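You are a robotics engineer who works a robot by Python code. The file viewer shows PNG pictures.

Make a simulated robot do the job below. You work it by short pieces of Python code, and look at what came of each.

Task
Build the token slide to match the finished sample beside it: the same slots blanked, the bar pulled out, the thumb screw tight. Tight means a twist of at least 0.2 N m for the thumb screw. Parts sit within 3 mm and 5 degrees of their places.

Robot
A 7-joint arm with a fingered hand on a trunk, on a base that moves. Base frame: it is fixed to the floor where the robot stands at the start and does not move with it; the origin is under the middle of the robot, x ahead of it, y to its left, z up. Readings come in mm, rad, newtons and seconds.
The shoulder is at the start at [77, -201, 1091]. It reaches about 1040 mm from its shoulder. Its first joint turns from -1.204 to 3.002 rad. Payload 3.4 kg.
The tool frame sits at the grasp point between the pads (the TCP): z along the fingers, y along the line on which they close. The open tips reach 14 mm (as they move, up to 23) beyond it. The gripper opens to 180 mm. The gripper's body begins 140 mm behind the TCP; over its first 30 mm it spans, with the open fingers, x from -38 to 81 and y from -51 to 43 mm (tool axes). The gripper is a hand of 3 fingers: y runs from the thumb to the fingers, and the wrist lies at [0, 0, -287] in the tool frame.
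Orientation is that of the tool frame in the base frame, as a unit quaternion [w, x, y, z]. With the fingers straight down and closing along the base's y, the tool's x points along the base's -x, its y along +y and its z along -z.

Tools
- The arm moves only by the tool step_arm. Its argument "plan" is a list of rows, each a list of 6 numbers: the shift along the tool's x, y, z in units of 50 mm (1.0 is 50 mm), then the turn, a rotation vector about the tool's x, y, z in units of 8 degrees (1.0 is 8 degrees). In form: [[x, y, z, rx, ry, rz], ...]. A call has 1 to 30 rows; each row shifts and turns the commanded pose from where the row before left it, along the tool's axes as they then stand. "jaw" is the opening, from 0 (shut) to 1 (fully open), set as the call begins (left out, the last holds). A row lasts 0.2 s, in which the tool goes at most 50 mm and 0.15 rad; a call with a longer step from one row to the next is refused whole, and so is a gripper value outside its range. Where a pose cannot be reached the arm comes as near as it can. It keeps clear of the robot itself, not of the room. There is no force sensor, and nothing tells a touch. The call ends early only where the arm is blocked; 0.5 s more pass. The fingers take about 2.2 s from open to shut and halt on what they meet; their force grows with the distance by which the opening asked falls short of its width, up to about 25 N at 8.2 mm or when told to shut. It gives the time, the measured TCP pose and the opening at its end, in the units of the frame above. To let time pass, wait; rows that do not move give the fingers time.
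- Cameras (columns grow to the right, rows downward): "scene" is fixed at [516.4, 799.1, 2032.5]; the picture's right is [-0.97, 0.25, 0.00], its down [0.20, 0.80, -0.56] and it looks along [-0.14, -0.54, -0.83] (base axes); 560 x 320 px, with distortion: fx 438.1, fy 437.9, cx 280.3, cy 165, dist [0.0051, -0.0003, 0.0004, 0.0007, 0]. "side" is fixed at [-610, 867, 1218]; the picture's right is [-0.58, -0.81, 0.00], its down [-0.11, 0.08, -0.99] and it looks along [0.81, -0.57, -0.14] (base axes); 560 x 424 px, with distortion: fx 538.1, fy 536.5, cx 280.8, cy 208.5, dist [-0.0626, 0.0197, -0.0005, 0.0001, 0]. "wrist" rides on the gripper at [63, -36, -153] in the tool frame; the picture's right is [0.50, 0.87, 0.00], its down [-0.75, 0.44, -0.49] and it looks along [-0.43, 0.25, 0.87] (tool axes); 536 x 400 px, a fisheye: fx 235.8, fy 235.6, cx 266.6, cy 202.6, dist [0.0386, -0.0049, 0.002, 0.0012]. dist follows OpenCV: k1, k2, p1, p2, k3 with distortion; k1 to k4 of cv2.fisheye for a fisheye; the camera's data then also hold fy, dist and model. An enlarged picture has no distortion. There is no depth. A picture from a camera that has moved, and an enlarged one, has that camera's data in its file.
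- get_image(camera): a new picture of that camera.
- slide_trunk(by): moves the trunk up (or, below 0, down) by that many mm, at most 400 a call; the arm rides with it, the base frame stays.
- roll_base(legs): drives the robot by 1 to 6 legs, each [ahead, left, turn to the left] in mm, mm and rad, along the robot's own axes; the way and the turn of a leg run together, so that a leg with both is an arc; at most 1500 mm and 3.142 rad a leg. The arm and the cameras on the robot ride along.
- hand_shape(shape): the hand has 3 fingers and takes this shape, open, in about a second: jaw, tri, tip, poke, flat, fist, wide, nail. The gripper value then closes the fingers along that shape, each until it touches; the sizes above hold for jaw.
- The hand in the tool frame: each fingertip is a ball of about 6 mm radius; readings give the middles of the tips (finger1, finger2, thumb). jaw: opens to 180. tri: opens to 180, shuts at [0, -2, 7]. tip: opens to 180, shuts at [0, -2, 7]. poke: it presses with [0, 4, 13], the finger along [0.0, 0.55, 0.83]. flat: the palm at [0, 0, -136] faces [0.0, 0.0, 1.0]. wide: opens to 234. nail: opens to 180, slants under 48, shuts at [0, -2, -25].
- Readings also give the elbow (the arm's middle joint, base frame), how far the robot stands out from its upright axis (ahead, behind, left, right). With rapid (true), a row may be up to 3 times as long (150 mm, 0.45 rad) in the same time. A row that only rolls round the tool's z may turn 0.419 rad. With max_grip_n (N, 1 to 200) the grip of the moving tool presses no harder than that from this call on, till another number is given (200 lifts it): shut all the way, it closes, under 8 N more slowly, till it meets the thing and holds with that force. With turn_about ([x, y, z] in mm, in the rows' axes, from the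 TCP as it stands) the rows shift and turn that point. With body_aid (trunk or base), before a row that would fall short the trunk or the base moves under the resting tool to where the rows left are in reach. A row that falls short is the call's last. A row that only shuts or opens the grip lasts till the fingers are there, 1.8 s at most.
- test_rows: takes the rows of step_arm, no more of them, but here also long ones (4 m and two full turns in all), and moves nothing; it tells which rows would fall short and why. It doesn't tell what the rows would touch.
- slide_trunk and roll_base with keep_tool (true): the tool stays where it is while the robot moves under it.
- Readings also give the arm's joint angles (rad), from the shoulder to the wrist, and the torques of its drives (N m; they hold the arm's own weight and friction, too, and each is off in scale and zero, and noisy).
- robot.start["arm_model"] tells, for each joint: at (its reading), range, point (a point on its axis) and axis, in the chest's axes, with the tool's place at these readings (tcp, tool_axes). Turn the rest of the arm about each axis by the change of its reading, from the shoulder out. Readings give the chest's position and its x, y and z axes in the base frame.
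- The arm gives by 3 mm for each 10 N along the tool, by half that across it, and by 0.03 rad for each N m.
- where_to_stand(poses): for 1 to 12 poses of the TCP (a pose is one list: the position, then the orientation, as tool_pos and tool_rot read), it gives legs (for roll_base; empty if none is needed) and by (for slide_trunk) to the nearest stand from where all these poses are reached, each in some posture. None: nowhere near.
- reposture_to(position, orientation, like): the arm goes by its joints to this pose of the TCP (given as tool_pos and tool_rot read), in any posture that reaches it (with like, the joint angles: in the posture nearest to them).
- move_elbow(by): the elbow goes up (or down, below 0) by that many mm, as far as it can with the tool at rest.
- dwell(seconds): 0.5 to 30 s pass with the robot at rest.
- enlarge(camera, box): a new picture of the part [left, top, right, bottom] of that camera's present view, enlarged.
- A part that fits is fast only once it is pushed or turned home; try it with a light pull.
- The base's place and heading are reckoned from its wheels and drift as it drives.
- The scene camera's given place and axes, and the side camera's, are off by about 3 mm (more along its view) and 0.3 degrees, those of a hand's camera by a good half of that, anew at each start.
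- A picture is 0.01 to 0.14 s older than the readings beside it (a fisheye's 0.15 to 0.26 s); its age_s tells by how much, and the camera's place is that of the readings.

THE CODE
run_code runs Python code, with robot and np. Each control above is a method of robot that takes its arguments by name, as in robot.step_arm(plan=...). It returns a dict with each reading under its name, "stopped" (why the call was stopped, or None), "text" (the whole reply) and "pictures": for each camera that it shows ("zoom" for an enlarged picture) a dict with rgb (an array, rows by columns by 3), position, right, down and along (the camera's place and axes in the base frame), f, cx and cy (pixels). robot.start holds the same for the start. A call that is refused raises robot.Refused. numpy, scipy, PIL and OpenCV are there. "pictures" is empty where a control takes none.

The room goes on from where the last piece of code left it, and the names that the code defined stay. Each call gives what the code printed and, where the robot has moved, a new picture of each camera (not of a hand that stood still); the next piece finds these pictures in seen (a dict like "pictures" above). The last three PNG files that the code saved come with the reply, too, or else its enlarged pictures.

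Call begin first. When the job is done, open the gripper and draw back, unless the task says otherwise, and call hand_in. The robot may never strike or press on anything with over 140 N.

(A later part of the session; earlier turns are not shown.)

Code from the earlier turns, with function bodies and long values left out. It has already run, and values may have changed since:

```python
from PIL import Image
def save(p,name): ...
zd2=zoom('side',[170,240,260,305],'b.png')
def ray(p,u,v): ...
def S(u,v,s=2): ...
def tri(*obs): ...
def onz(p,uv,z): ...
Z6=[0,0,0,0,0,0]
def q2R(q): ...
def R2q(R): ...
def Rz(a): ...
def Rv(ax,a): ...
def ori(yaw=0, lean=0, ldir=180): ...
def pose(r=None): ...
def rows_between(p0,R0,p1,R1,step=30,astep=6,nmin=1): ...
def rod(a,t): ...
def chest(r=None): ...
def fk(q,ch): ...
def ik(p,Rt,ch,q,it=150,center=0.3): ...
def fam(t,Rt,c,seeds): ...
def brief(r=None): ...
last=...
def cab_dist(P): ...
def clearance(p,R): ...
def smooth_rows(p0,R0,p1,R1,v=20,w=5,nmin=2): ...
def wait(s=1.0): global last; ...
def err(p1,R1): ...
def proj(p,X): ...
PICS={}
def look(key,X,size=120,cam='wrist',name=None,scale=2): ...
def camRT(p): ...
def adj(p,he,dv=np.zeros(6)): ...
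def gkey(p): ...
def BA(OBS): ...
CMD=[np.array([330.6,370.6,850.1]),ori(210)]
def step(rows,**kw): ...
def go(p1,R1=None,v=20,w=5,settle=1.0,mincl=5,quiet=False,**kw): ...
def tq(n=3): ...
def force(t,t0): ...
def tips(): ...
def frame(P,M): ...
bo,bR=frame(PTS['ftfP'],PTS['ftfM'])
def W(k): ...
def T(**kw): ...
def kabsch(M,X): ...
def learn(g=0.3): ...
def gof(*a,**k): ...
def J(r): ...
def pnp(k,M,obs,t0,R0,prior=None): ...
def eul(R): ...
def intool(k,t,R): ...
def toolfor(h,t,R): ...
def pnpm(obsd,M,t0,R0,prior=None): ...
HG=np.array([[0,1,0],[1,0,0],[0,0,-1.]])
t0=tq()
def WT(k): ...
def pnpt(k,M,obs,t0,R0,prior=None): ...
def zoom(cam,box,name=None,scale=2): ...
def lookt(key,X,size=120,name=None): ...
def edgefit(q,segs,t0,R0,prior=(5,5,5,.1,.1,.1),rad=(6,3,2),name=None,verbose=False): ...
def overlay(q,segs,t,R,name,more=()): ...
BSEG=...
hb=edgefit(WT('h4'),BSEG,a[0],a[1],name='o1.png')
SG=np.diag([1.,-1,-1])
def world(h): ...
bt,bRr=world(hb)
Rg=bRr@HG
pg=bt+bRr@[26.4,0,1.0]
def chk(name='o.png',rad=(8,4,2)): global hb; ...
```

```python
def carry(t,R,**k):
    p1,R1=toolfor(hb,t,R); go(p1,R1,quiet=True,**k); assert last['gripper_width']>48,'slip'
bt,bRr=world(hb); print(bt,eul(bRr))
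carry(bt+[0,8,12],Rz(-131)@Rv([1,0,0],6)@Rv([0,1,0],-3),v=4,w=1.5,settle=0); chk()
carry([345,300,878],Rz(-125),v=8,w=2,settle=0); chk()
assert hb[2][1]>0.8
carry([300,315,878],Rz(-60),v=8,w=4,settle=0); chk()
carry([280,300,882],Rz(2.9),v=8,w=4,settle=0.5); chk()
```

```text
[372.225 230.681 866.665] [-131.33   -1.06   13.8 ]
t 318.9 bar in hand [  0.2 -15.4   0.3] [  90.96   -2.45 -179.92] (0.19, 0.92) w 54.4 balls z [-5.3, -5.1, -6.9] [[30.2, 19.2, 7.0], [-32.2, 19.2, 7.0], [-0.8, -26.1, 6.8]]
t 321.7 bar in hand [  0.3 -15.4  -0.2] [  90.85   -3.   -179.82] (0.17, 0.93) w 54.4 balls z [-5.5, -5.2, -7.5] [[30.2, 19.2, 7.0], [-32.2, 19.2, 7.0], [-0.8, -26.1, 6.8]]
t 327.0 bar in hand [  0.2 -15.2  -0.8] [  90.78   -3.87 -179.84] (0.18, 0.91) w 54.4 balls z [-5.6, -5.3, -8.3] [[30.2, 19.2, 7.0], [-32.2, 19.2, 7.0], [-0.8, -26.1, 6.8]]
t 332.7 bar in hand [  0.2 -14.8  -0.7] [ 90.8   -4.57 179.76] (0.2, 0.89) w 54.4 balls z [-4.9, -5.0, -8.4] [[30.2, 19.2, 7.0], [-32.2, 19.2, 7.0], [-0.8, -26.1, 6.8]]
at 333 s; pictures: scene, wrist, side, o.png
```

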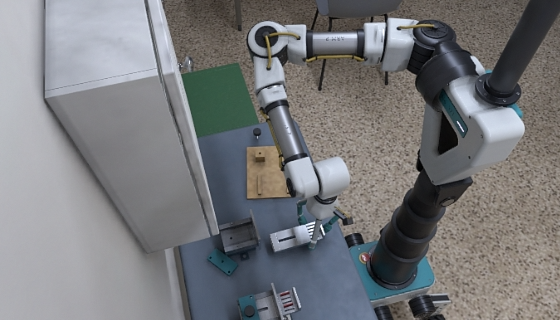

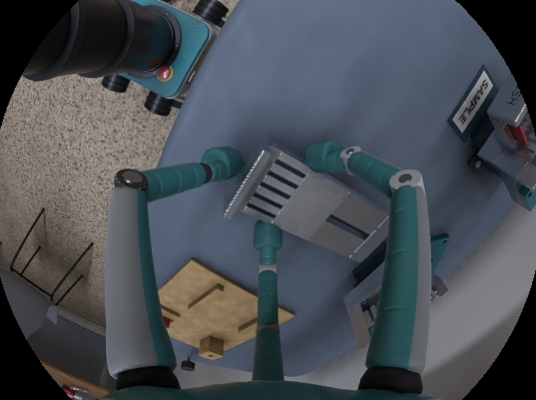

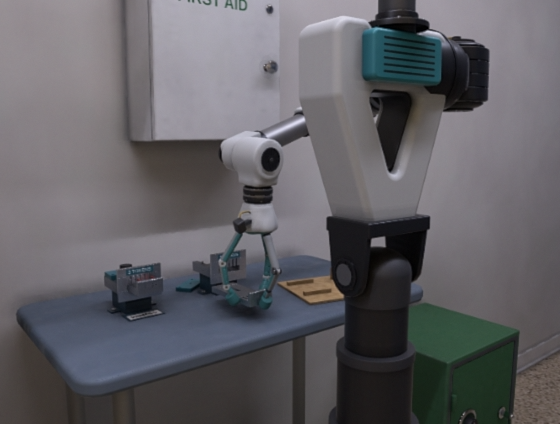

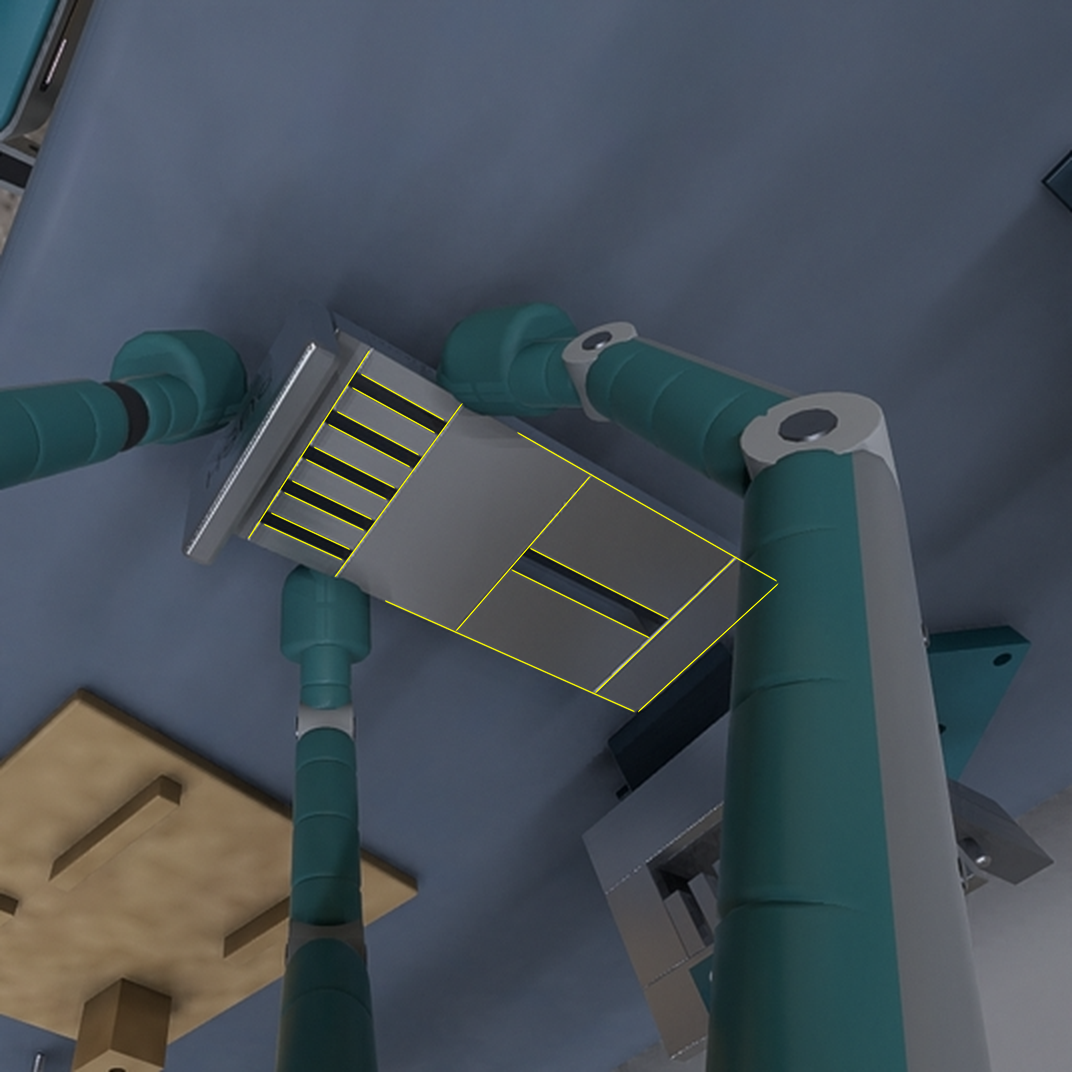

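```python
def onplane(q,uv,p0,n):
    o,d=ray(q,*S(*uv)); return o+d*((p0-o)@n)/(d@n)
for k,L in [('zd2',[(609,425),(863,384),(608,280),(863,238),(656,358),(686,353),(700,350),(728,346),(790,335),(817,331),(831,327),(862,322),(513,197),(515,293),(518,452),(520,565)]),('body2',[(535,313),(895,455),(519,342),(556,357),(891,484),(357,330),(413,265),(446,221),(312,378)]),('body1',[(678,272),(669,318),(600,178),(568,293),(621,105),(546,374)])]:
    print(k)
    for uv in L: print('  ',uv,(bR.T@(onplane(W(k),uv,bo,bR[:,0])-bo)).round(1))
im=Image.fromarray(zd2['rgb']).crop((290,105,445,225)).resize((1085,840),Image.BICUBIC); im.save('a.png')
# bar thickness from side face A in picture h3
q=WT('h3'); a=edgefit(q,BSEG,np.array([-0.4,-27.2,3.6]),HG)
im=Image.fromarray(PICS['h3']['rgb']).crop((280,200,430,320)).resize((1050,840),Image.BICUBIC); im.save('b.png')
im=Image.fromarray(PICS['g3s']['rgb']).crop((390,140,500,240)).resize((880,800),Image.BICUBIC); im.save('c.png')
```

```text
zd2
   (609, 425) [ -0.   28.1 897. ]
   (863, 384) [  0.  -28.4 895.8]
   (608, 280) [  0.   27.7 924.6]
   (863, 238) [ -0.  -28.8 924.3]
   (656, 358) [  0.   17.6 908.2]
   (686, 353) [  0.   11.  908.1]
   (700, 350) [  0.    8.  908.2]
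   (728, 346) [  0.    1.8 908. ]
   (790, 335) [  0.  -12.1 908. ]
   (817, 331) [  0.  -18.2 907.8]
   (831, 327) [ -0.  -21.3 908.1]
   (862, 322) [ -0.  -28.4 908. ]
   (513, 197) [  0.   47.6 943.2]
   (515, 293) [ -0.   47.6 925.1]
   (518, 452) [  0.   47.6 895.1]
   (520, 565) [  0.   47.7 873.7]
body2
   (535, 313) [ -0.  -28.8 895.6]
   (895, 455) [ -0.   28.6 895.2]
   (519, 342) [ -0.  -28.6 908.1]
   (556, 357) [ -0.  -23.1 908.2]
   (891, 484) [ -0.   28.3 906.5]
   (357, 330) [  0.  -47.3 924.5]
   (413, 265) [ -0.  -47.2 895.7]
   (446, 221) [ -0.  -47.7 873.5]
   (312, 378) [ -0.  -47.7 942.8]
body1
   (678, 272) [  0.  -29.1 896.6]
   (669, 318) [  0.  -29.  908.4]
   (600, 178) [  0.  -48.1 896.2]
   (568, 293) [  0.  -48.  925.7]
   (621, 105) [  0.  -48.  874.4]
   (546, 374) [  0.  -47.9 943.6]
at 333 s; pictures: a.png, b.png, c.png
```

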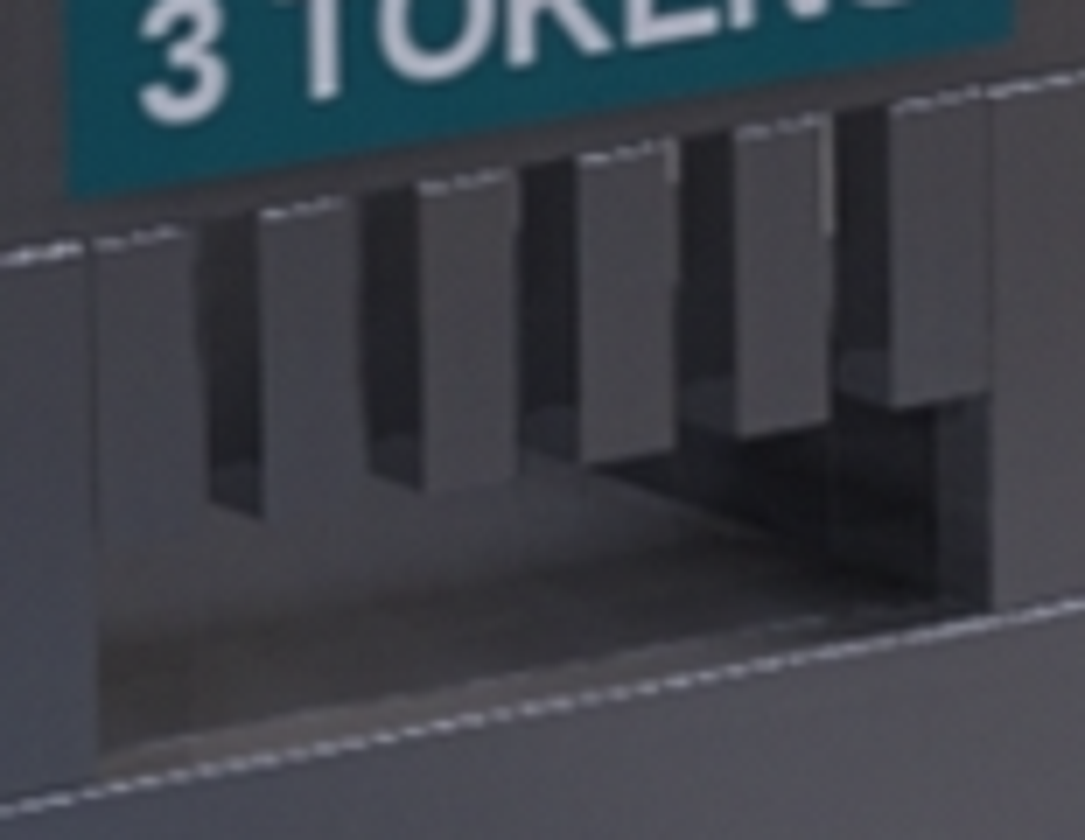

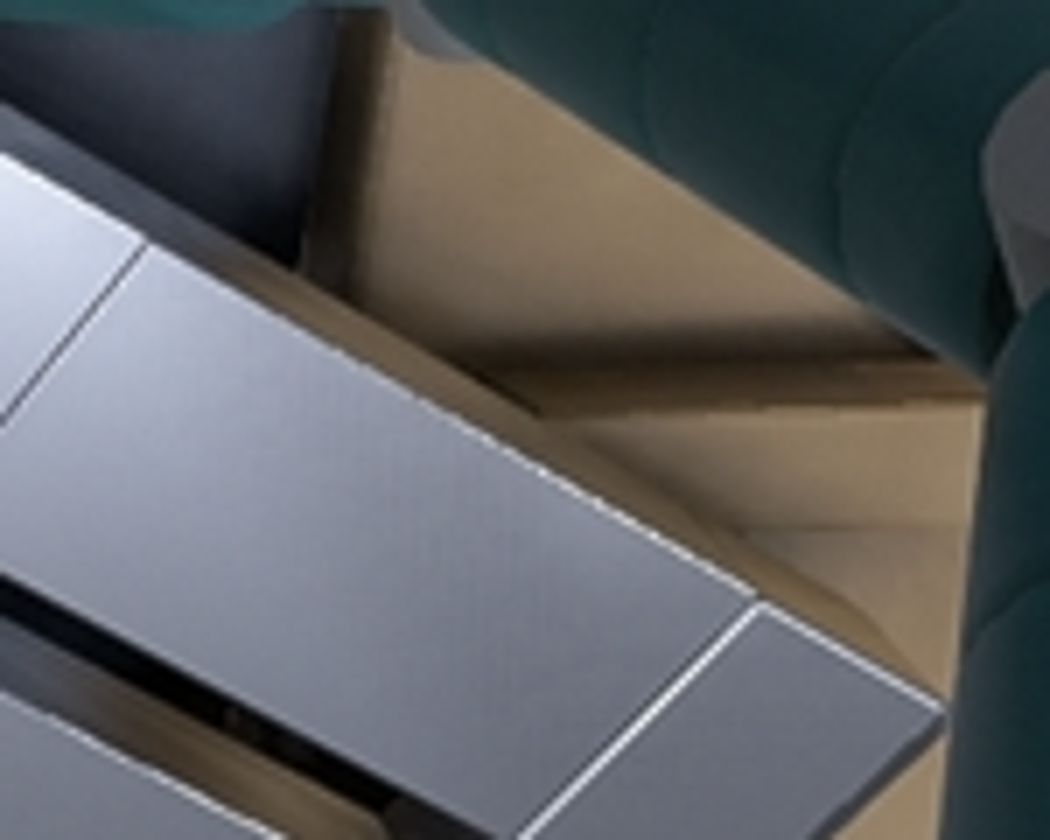

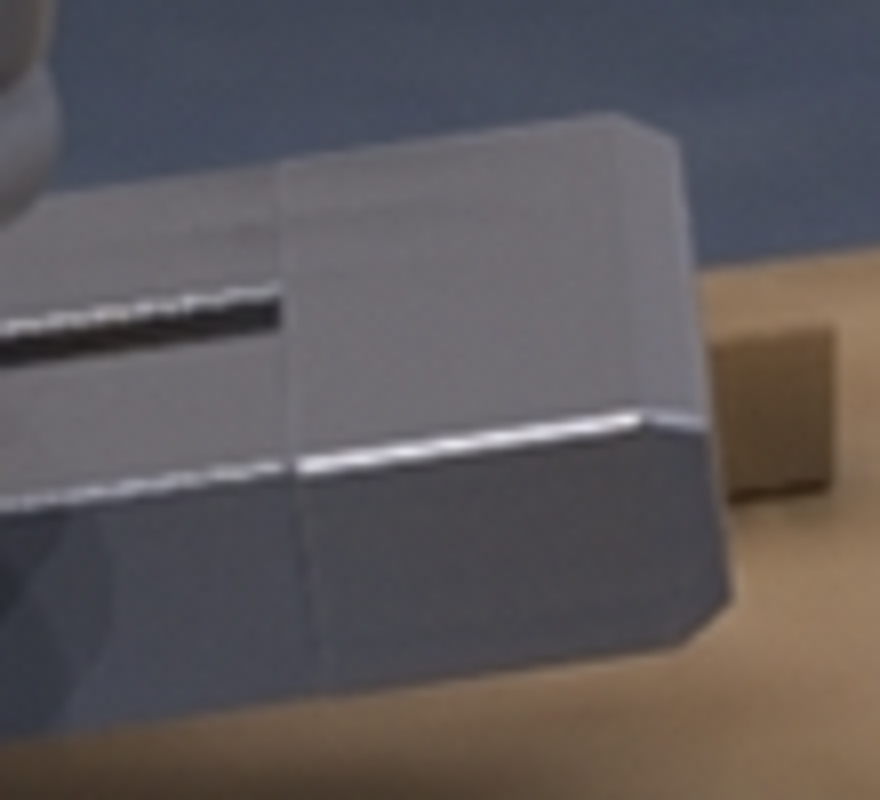

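```python
FSEG=[((0,-47,943.2),(0,47,943.2)),((5.3,-47,943.2),(5.3,47,943.2)),((0,-47.6,875),(0,-47.6,942)),((0,47.6,875),(0,47.6,942)),((0,-47,873.8),(0,47,873.8)),((0,-47,895.6),(0,47,895.6)),((0,-47,924.9),(0,-29,924.9)),((0,29,924.9),(0,47,924.9)),((0,-28.6,896),(0,-28.6,924)),((0,28.6,896),(0,28.6,924))]
FSEG+=[((0,c+d,909),(0,c+d,924)) for c in (-20,-10,0,10,20) for d in (-1.8,1.8)]
FSEG+=[((0,c-2.8,908.1),(0,c+2.8,908.1)) for c in (-25,-15,-5,5,15,25)]
FSEG=[(np.array(a)-[0,0,908],np.array(b)-[0,0,908]) for a,b in FSEG]
B0=bo+[0,0,908]
def barpose(x,y=0,z=-0.2,pitch=0):   # bar origin in body frame; pitch>0 lifts the tip about the tip
    Rr=Rv([0,1,0],-pitch); tip=np.array([x+144.3,y,z]); return B0+bR@(tip-Rr@[144.3,0,0]),bR@Rr
carry(*barpose(-175,0,0),v=10,w=3,settle=0)
carry(*barpose(-152.3,0,1.0),v=6,w=3,settle=0.6); chk()
lookt('win',[0,135,5],130); look('wins',B0-[9,8,0]+[-10,0,0],130,cam='side')
p,R=pose(); print(err(*CMD))
overlay(WT('win'),BSEG,hb[0],hb[1],'win.png',more=[(FSEG,R.T@(B0-p),R.T@bR,(0,255,0))])
```

```text
t 337.4 bar in hand [  0.2 -14.8  -1.1] [ 90.77  -5.07 179.93] (0.23, 0.89) w 54.4 balls z [-5.1, -5.1, -8.9] [[30.2, 19.2, 7.0], [-32.2, 19.2, 7.0], [-0.8, -26.1, 6.8]]
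(array([-0.1, -0. , -1. ]), array([-0.08,  0.11, -0.06]))
at 337 s; pictures: scene, wrist, side, o.png, wins.png, win.png
```

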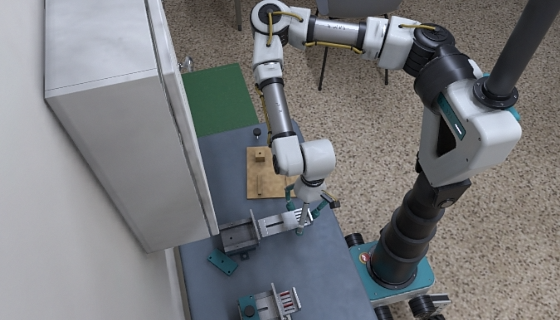

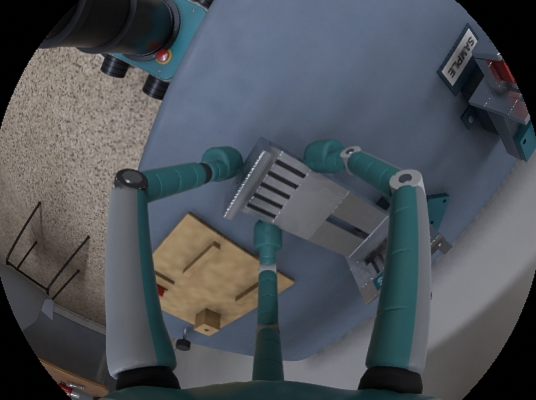

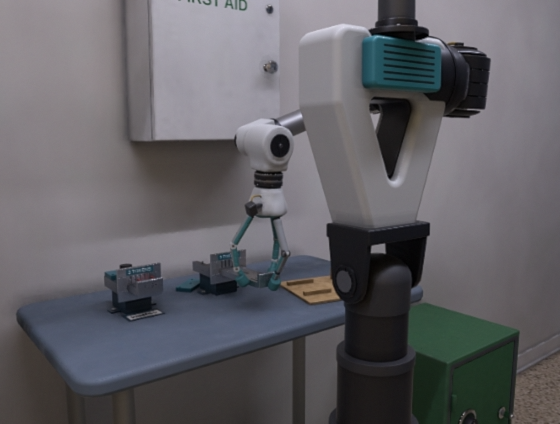

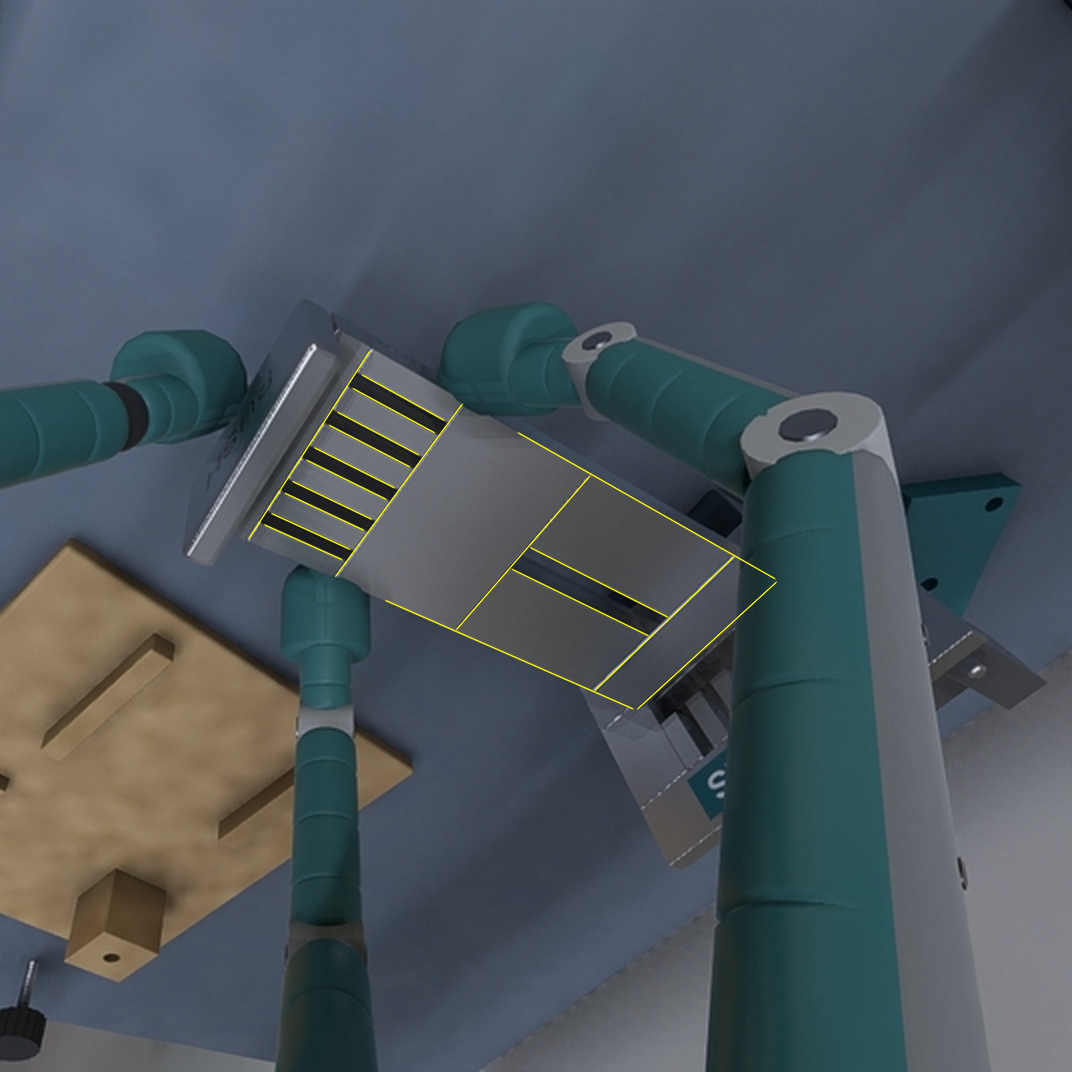

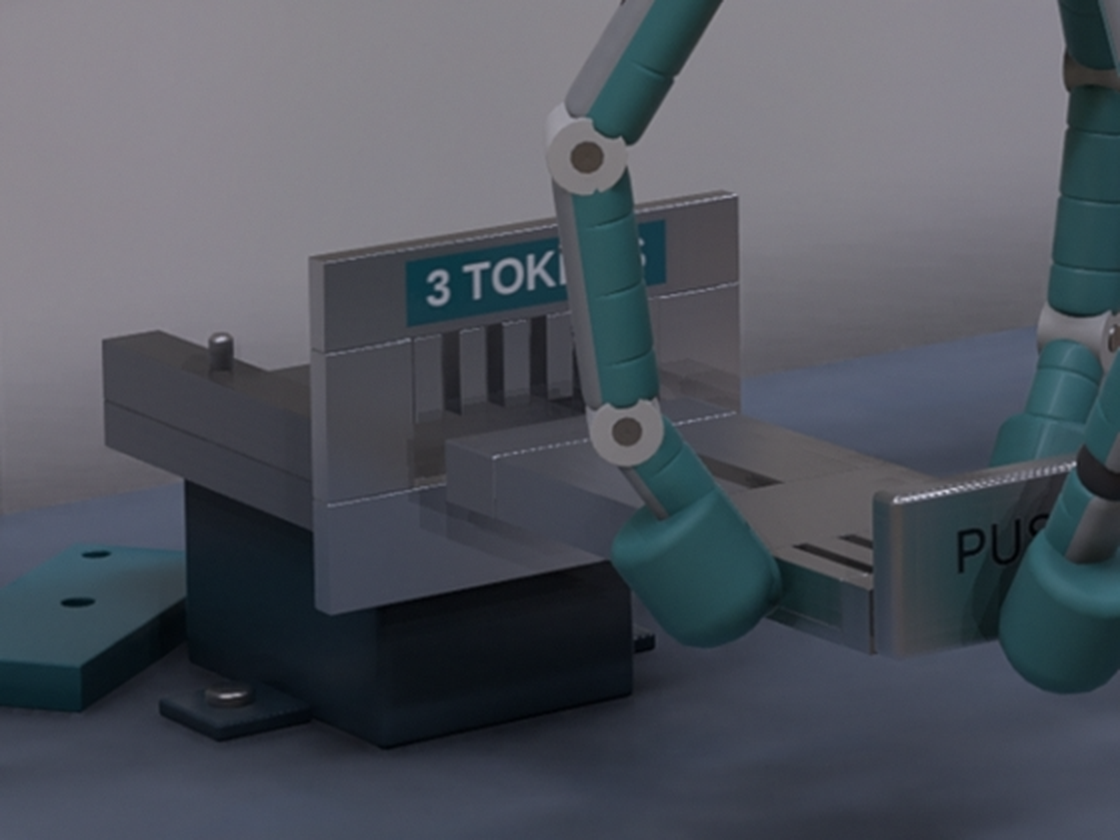

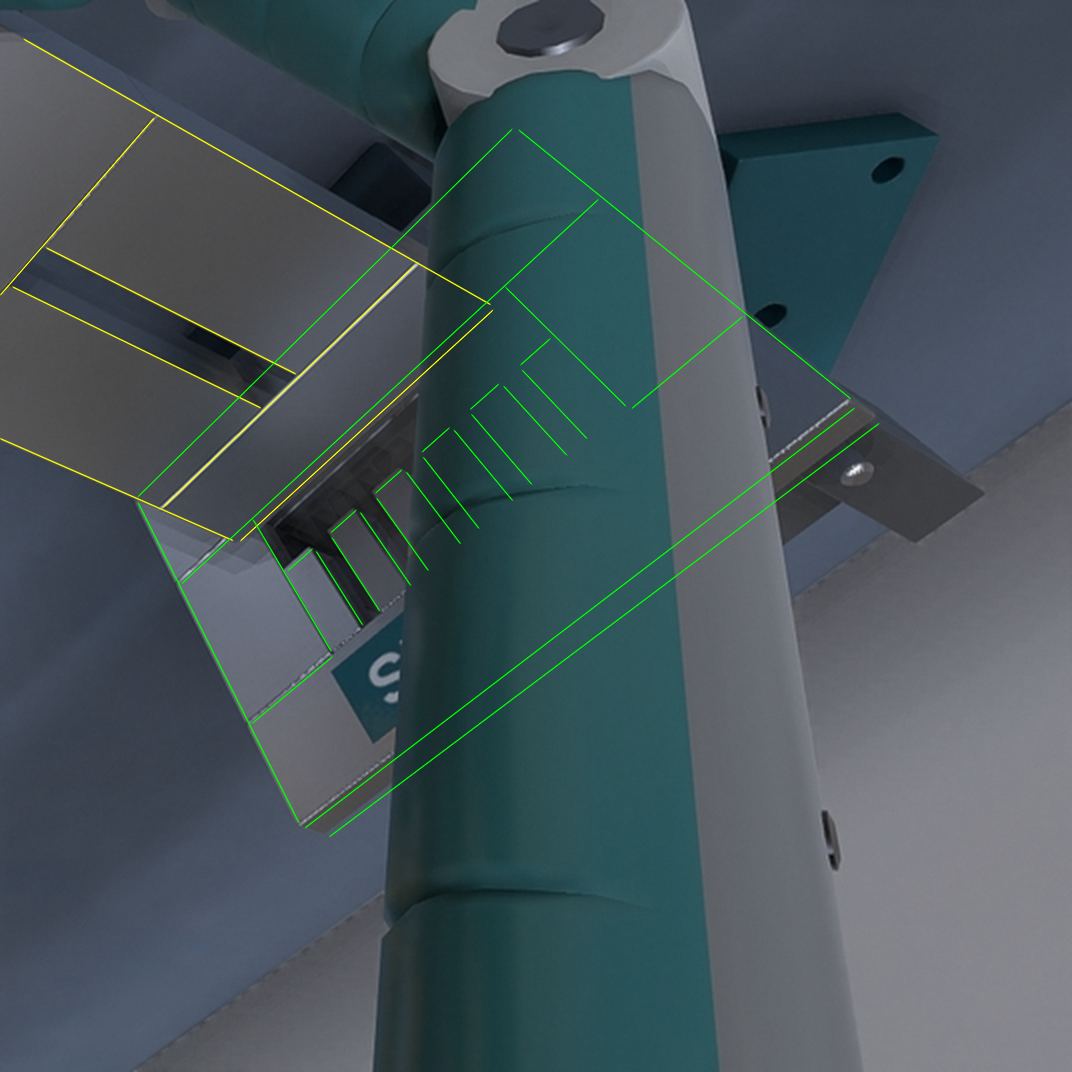

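```python
BODYM=dict(ftfM=(0,-47.6,35.2),ftfP=(0,47.6,35.2),ftbM=(5.3,-47.6,35.2),ftbP=(5.3,47.6,35.2),l1M=(0,-47.6,16.9),l0M=(0,-47.6,-12.4),rPo=(99.3,41.6,-0.1),rPi=(99.3,28.6,-0.1),rMo=(99.3,-41.6,-0.1),rMi=(99.3,-28.6,-0.1),pinP=(62.6,35,6.3),pinM=(62.6,-35,6.3),hole=(74.7,0,-12.4),combM=(0,-28.6,0.1),l1wM=(0,-28.6,16.9))
BODYM={k:np.array(v,float) for k,v in BODYM.items()}
ob=dict(ftfM=(301,824),ftfP=(851,399),ftbP=(876,414),ftbM=(326,835),l1M=(248,719),l0M=(178,580),rPo=(985,493),rPi=(918,542),pinP=(855,475),combM=(287,570),l1wM=(332,652))
tb,Rb,e=pnpt('win',BODYM,ob,R.T@(B0-p),R.T@bR,prior=(1.5,1.5,1.5,.004,.004,.004)); print(e,R@(tb-R.T@(B0-p)))
def rel(tb,Rb):
    t=Rb.T@(hb[0]-tb); Rr=Rb.T@hb[1]; print('bar in body',t.round(1),eul(Rr),'tip',(t+Rr@[144.3,0,0]).round(1)); return t,Rr
t,Rr=rel(tb,Rb)
q=W('wins'); f=edgefit(q,FSEG,B0,bR,prior=(0.01,3,3,1e-4,1e-4,1e-4),rad=(5,3,2)); print(f[0]-B0,f[2])
SOFF=f[0]-B0
BS2=BSEG[:7]+[((s,27.6,0),(s,27.6,-12)) for s in (9.6,34.3,72.8,123.9,141.3)]+[((0,27.6,-12),(141,27.6,-12))]
overlay(q,BS2,f[0]+bR@t,bR@Rr,'a.png',more=[(FSEG,f[0],f[1],(0,255,0))])
```

```text
0.7449200225108087 [ 0.701 -0.149 -1.234]
bar in body [-153.1    0.2    1.9] [-0.02  0.69  0.25] tip [-8.8  0.2  0.1]
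[-0.001 -0.164 -0.457] (0.57, 0.59)
at 337 s; pictures: a.png
```

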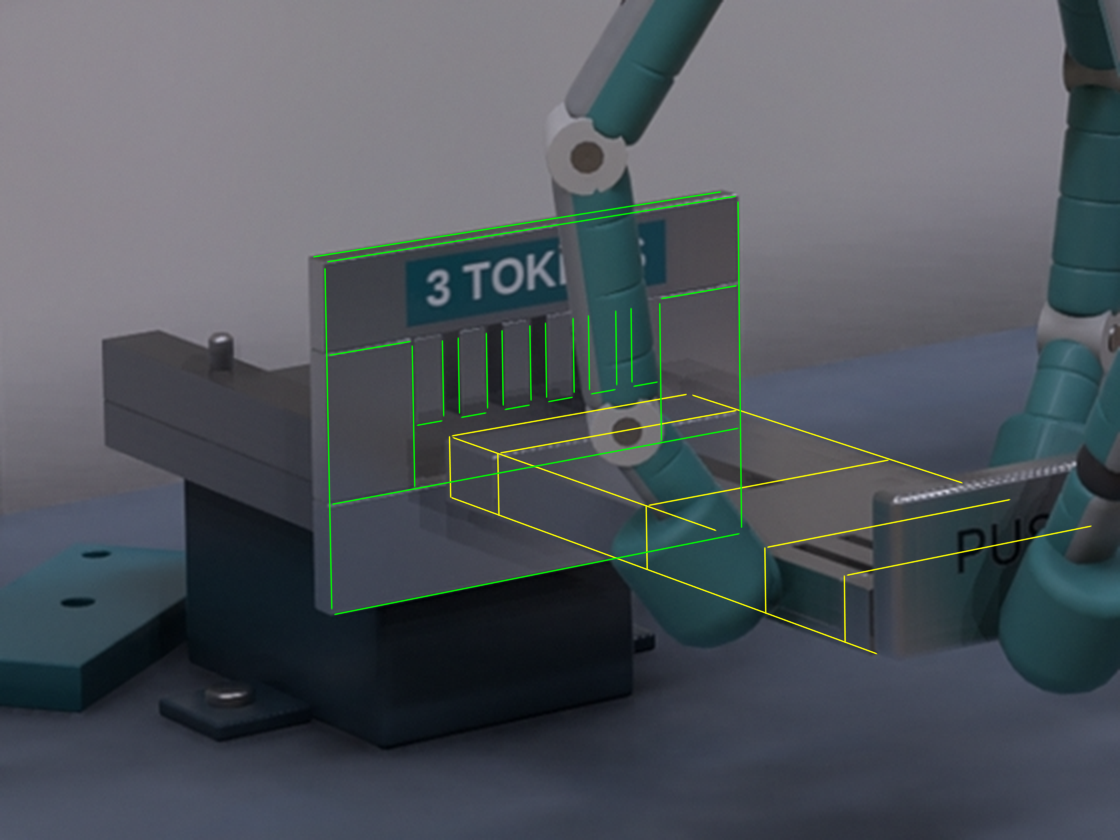

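```python
wt,wR=world(hb); tc_=bR.T@(wt-B0); Rc_=bR.T@wR; tipc=tc_+Rc_@[144.3,0,0]; print('pred',tc_,eul(Rc_),tipc)
off=np.array([-8.8,0.6,-0.6])-tipc; print(off)
def bp(x,y=0,z=-0.2,pitch=0): return barpose(x-off[0],y-off[1],z-off[2],pitch)
t0=np.array(last['joint torques'])
carry(*bp(-148,0,0.2,0.1),v=4,w=2,settle=0); t0=np.array(last['joint torques']); print(err(*CMD))
carry(*bp(-141,0,0.2,0.1),v=3,w=2,settle=0); F=force(last['joint torques'],t0); print(F,err(*CMD))
if abs(F[0])<4:
    carry(*bp(-132,0,0.1,0.1),v=3,w=2,settle=0); F=force(last['joint torques'],t0); print(F,err(*CMD))
chk(); look('wins',B0-[9,8,0]+[-10,0,0],130,cam='side')
```

```text
pred [-152.283    0.033    1.407] [0.04 0.5  0.16] [-7.988  0.136  0.149]
[-0.812  0.464 -0.749]
(array([-0.9,  0.8, -0.2]), array([-0.  , -0.02, -0.1 ]))
[ 0.341 -0.402  0.267] (array([-0.2,  0.4, -0. ]), array([-0.08, -0.1 , -0.1 ]))
[-0.199 -0.23   1.644] (array([-1. , -1.5, -0.1]), array([-0.08, -0.1 , -0.1 ]))
t 340.9 bar in hand [  0.3 -14.8  -1.7] [  90.43   -5.52 -179.81] (0.24, 0.89) w 54.4 balls z [-5.3, -5.3, -9.5] [[30.6, 17.9, 6.7], [-32.2, 19.2, 7.0], [-0.8, -26.1, 6.8]]
at 341 s; pictures: scene, wrist, side, o.png, wins.png
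```

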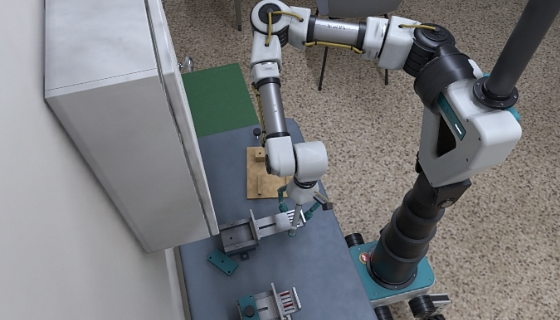

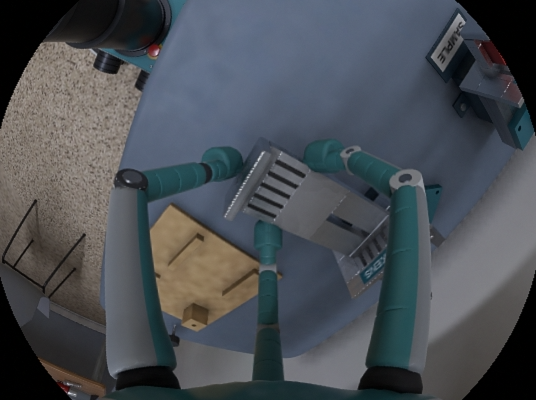

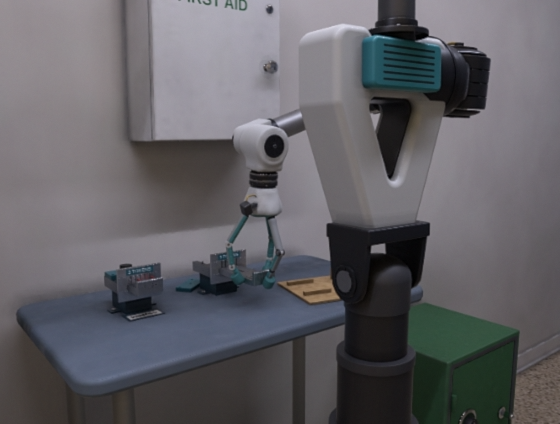

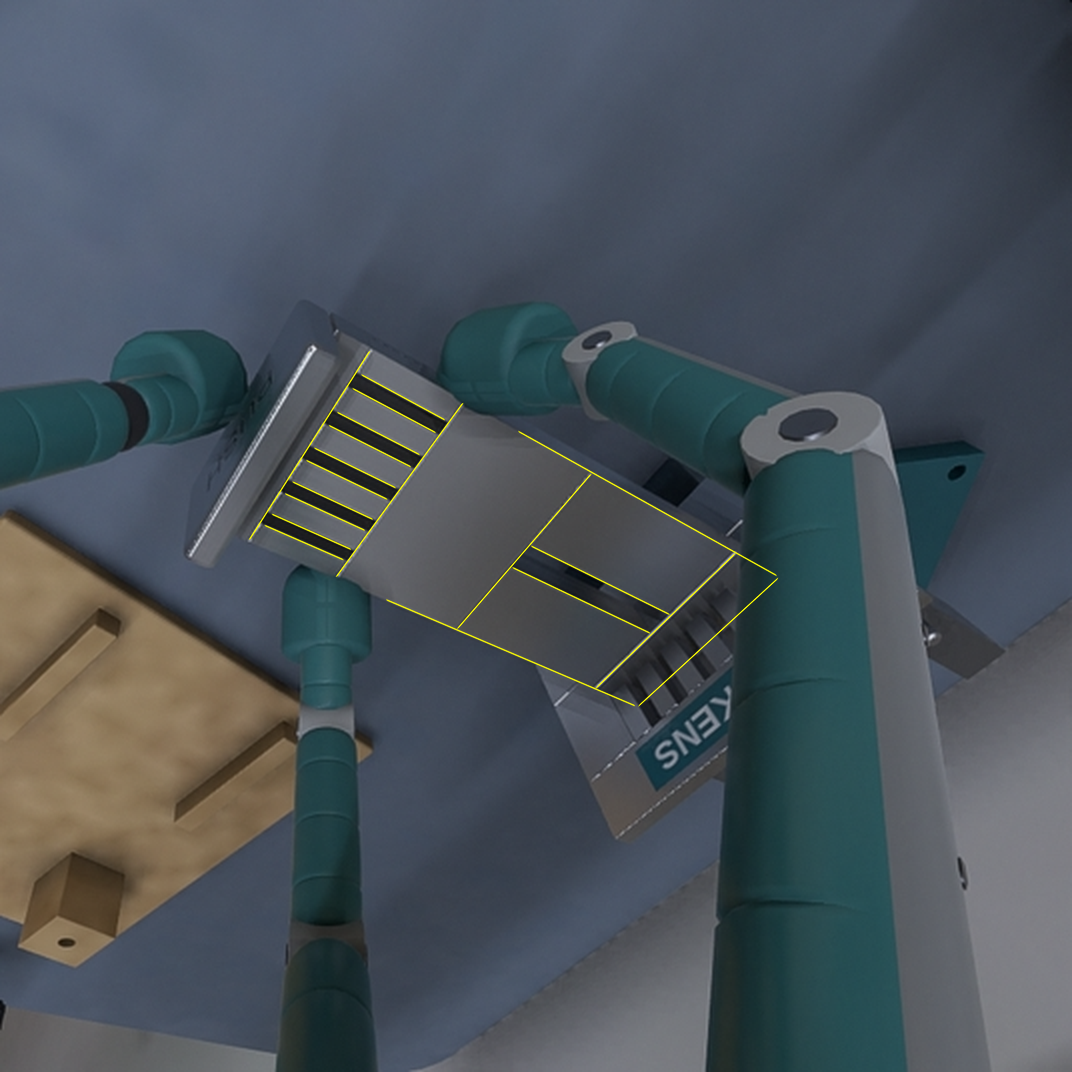

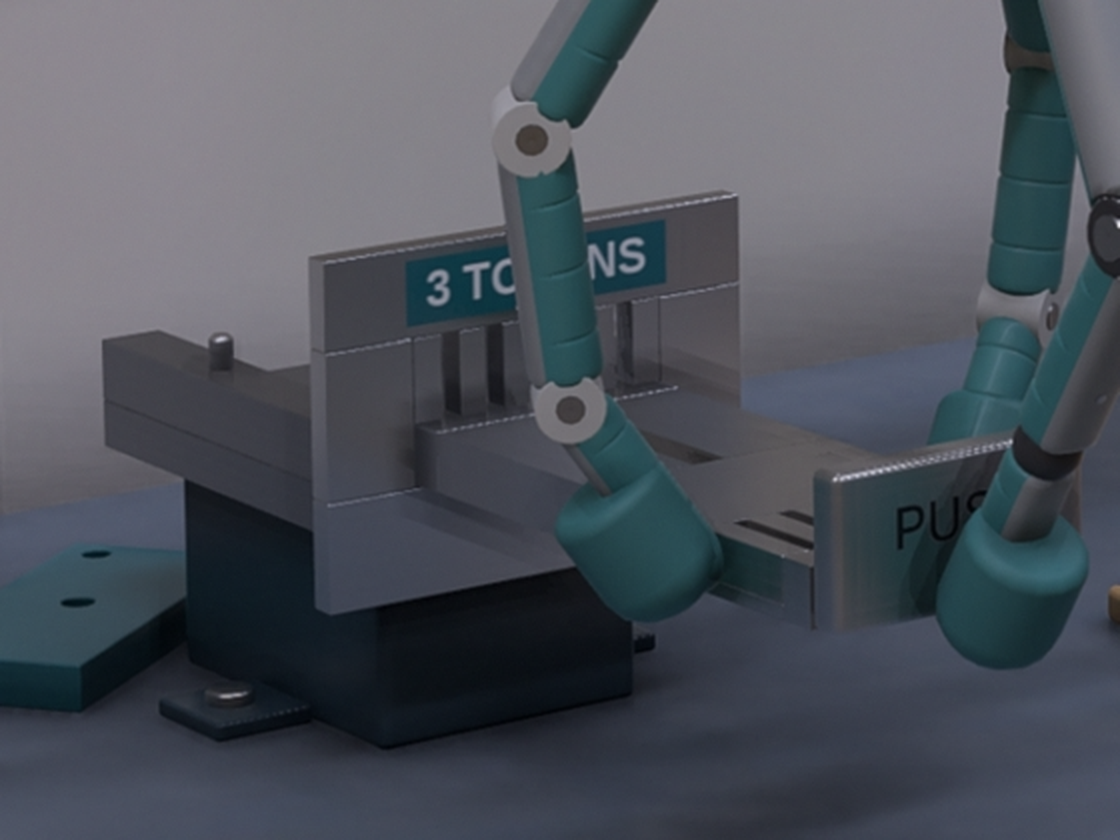

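```python
for x in (-115,-95,-75,-64,-57):
    carry(*bp(x,0,-0.1,0.0),v=7,w=2,settle=0); F=force(last['joint torques'],t0); print(x,F,err(*CMD)[0],last['fingertips'])
    if np.linalg.norm(F)>7: break
lookt('win',[0,50,0],170); look('wins',B0-[9,8,0]+[-10,0,0],130,cam='side'); look('winc',B0-[9,8,0],220,cam='scene')
```

```text
-115 [-0.436 -0.103 -0.941] [-0.6  1.8 -0.8] [[30.6, 17.9, 6.7], [-32.2, 19.2, 7.0], [-0.8, -26.1, 6.8]]
-95 [-0.142 -0.336 -2.335] [-2.3  1.7  0. ] [[30.6, 17.9, 6.7], [-32.2, 19.2, 7.0], [-0.8, -26.1, 6.8]]
-75 [-0.815 -0.429 -0.181] [-0.3  0.9 -1.1] [[30.6, 17.9, 6.7], [-32.2, 19.2, 7.0], [-0.8, -26.1, 6.8]]
-64 [-0.484  0.067 -2.258] [-2.1  1.6 -1. ] [[30.6, 17.9, 6.7], [-32.2, 19.2, 7.0], [-0.8, -26.1, 6.8]]
-57 [-0.802 -1.777 -1.989] [-1.4  0.9 -0.6] [[30.6, 17.9, 6.7], [-32.2, 19.2, 7.0], [-0.8, -26.1, 6.8]]
at 347 s; pictures: scene, wrist, side, win.png, wins.png, winc.png
```

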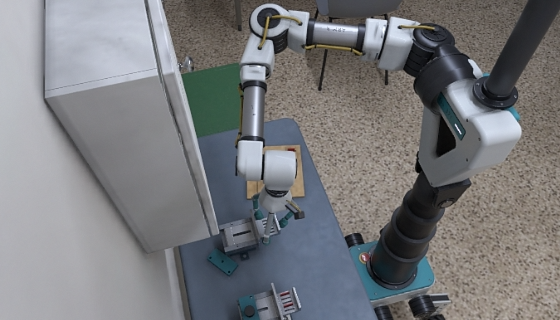

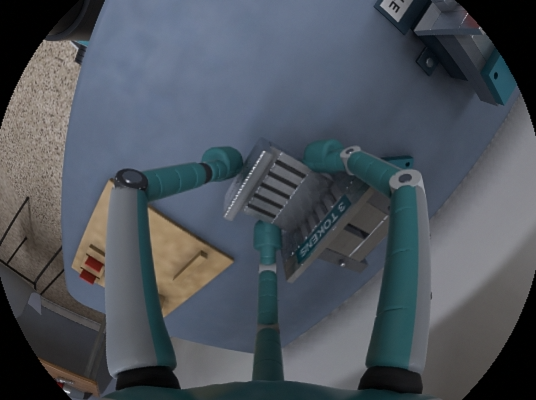

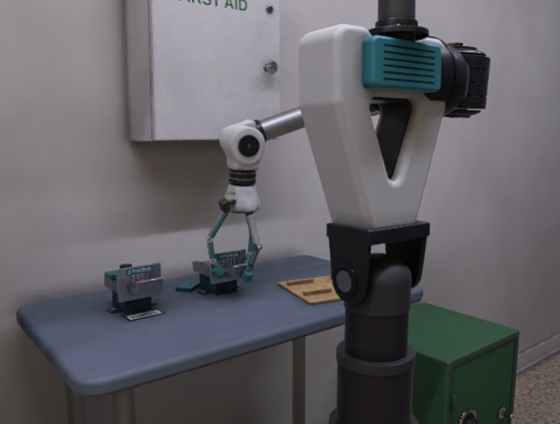

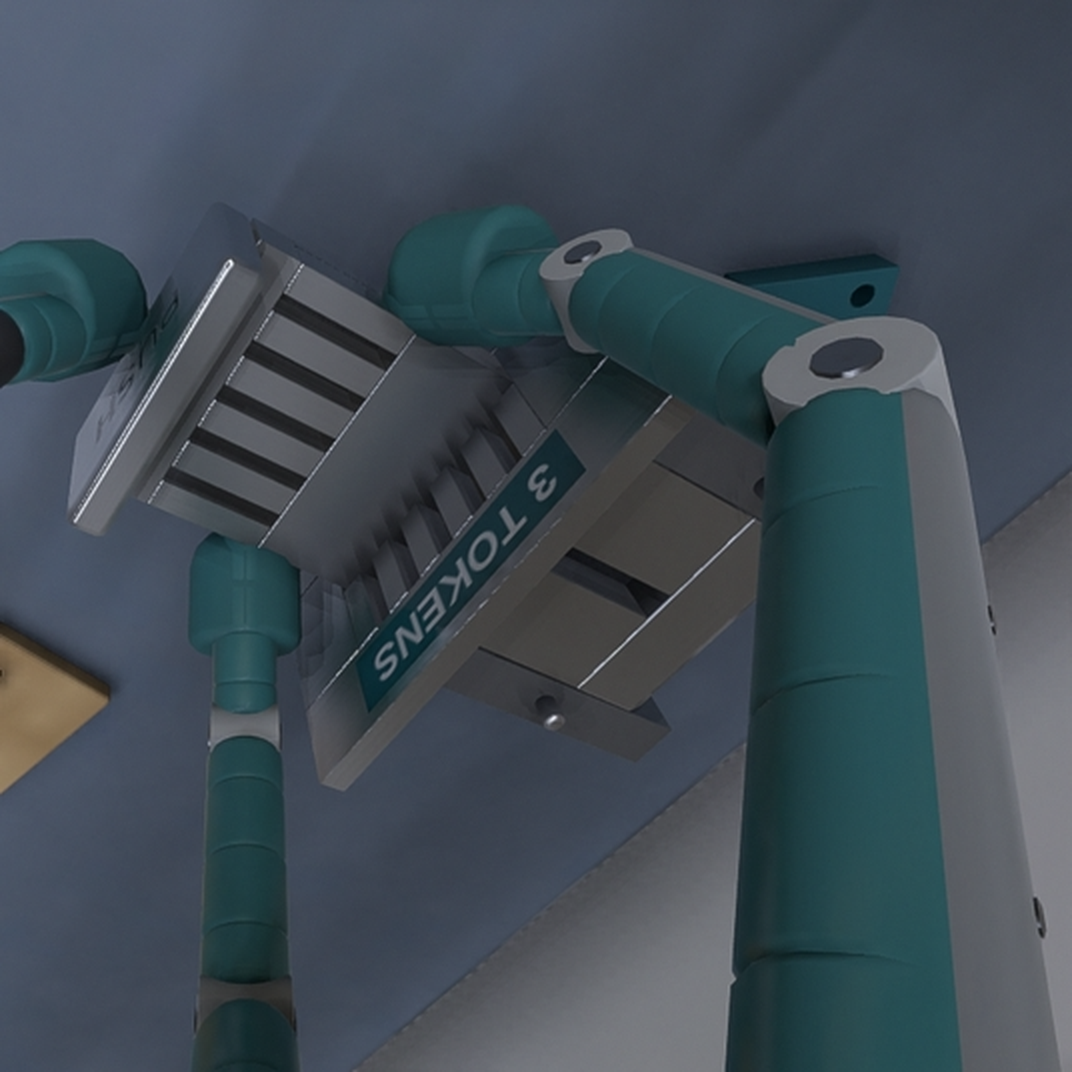

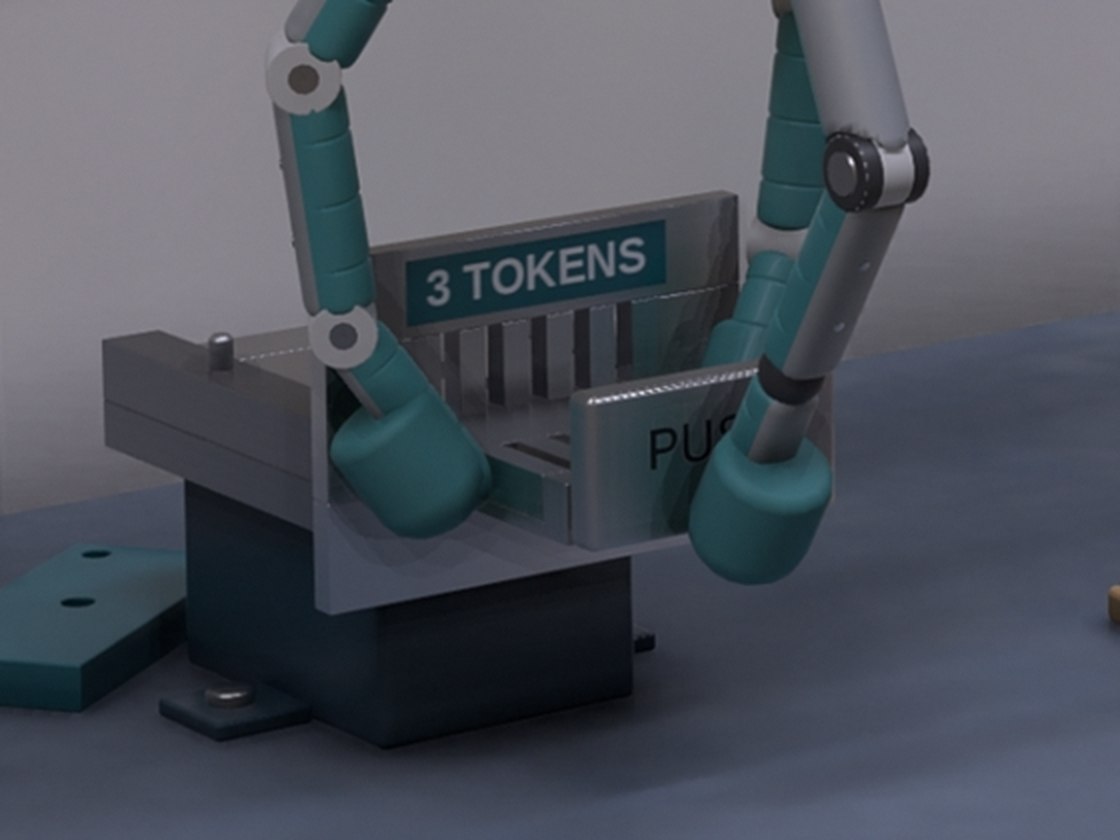

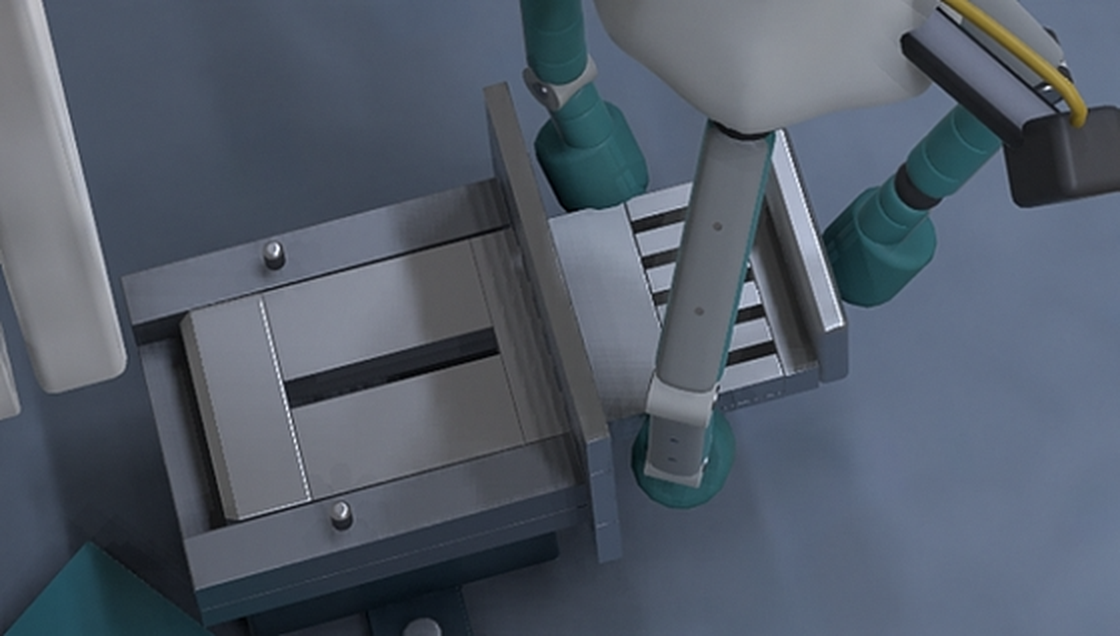

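```python
carry(*bp(-55.5,-0.5,-0.3,0.0),v=3,w=2,settle=0); print(force(last['joint torques'],t0))
step([Z6],jaw=J(41.5)); wait(0.5); print(last['fingertips'],force(last['joint torques'],t0))
look('wins',B0-[9,8,0]+[-10,0,0],130,cam='side')
go(CMD[0]+[-3,0,0],v=3,settle=0,quiet=True)
go(CMD[0]+[-4,0,60],v=8)
step([Z6],jaw=0.75,max_grip_n=200); wait(0.5); learn()
look('in1',B0+[20,0,0],190); look('in1s',B0-[9,8,0]+[10,0,0],150,cam='side')
```

```text
[-0.195 -0.147 -2.288]
[[36.6, 20.7, 7.0], [-35.6, 20.5, 6.6], [-0.5, -42.1, 7.2]] [-0.196 -0.119 -0.268]
go [411.9 265.  968.2] err [-1.3 -0.2 -0.2] [ 0.08 -0.15 -0.1 ] cl 87 q [ 1.78  0.53 -1.89  1.87 -1.58  1.29 -1.87] elb [ 322.  -72. 1350.] w 71.7
at 356 s; pictures: scene, wrist, side, wins.png, in1.png, in1s.png
```

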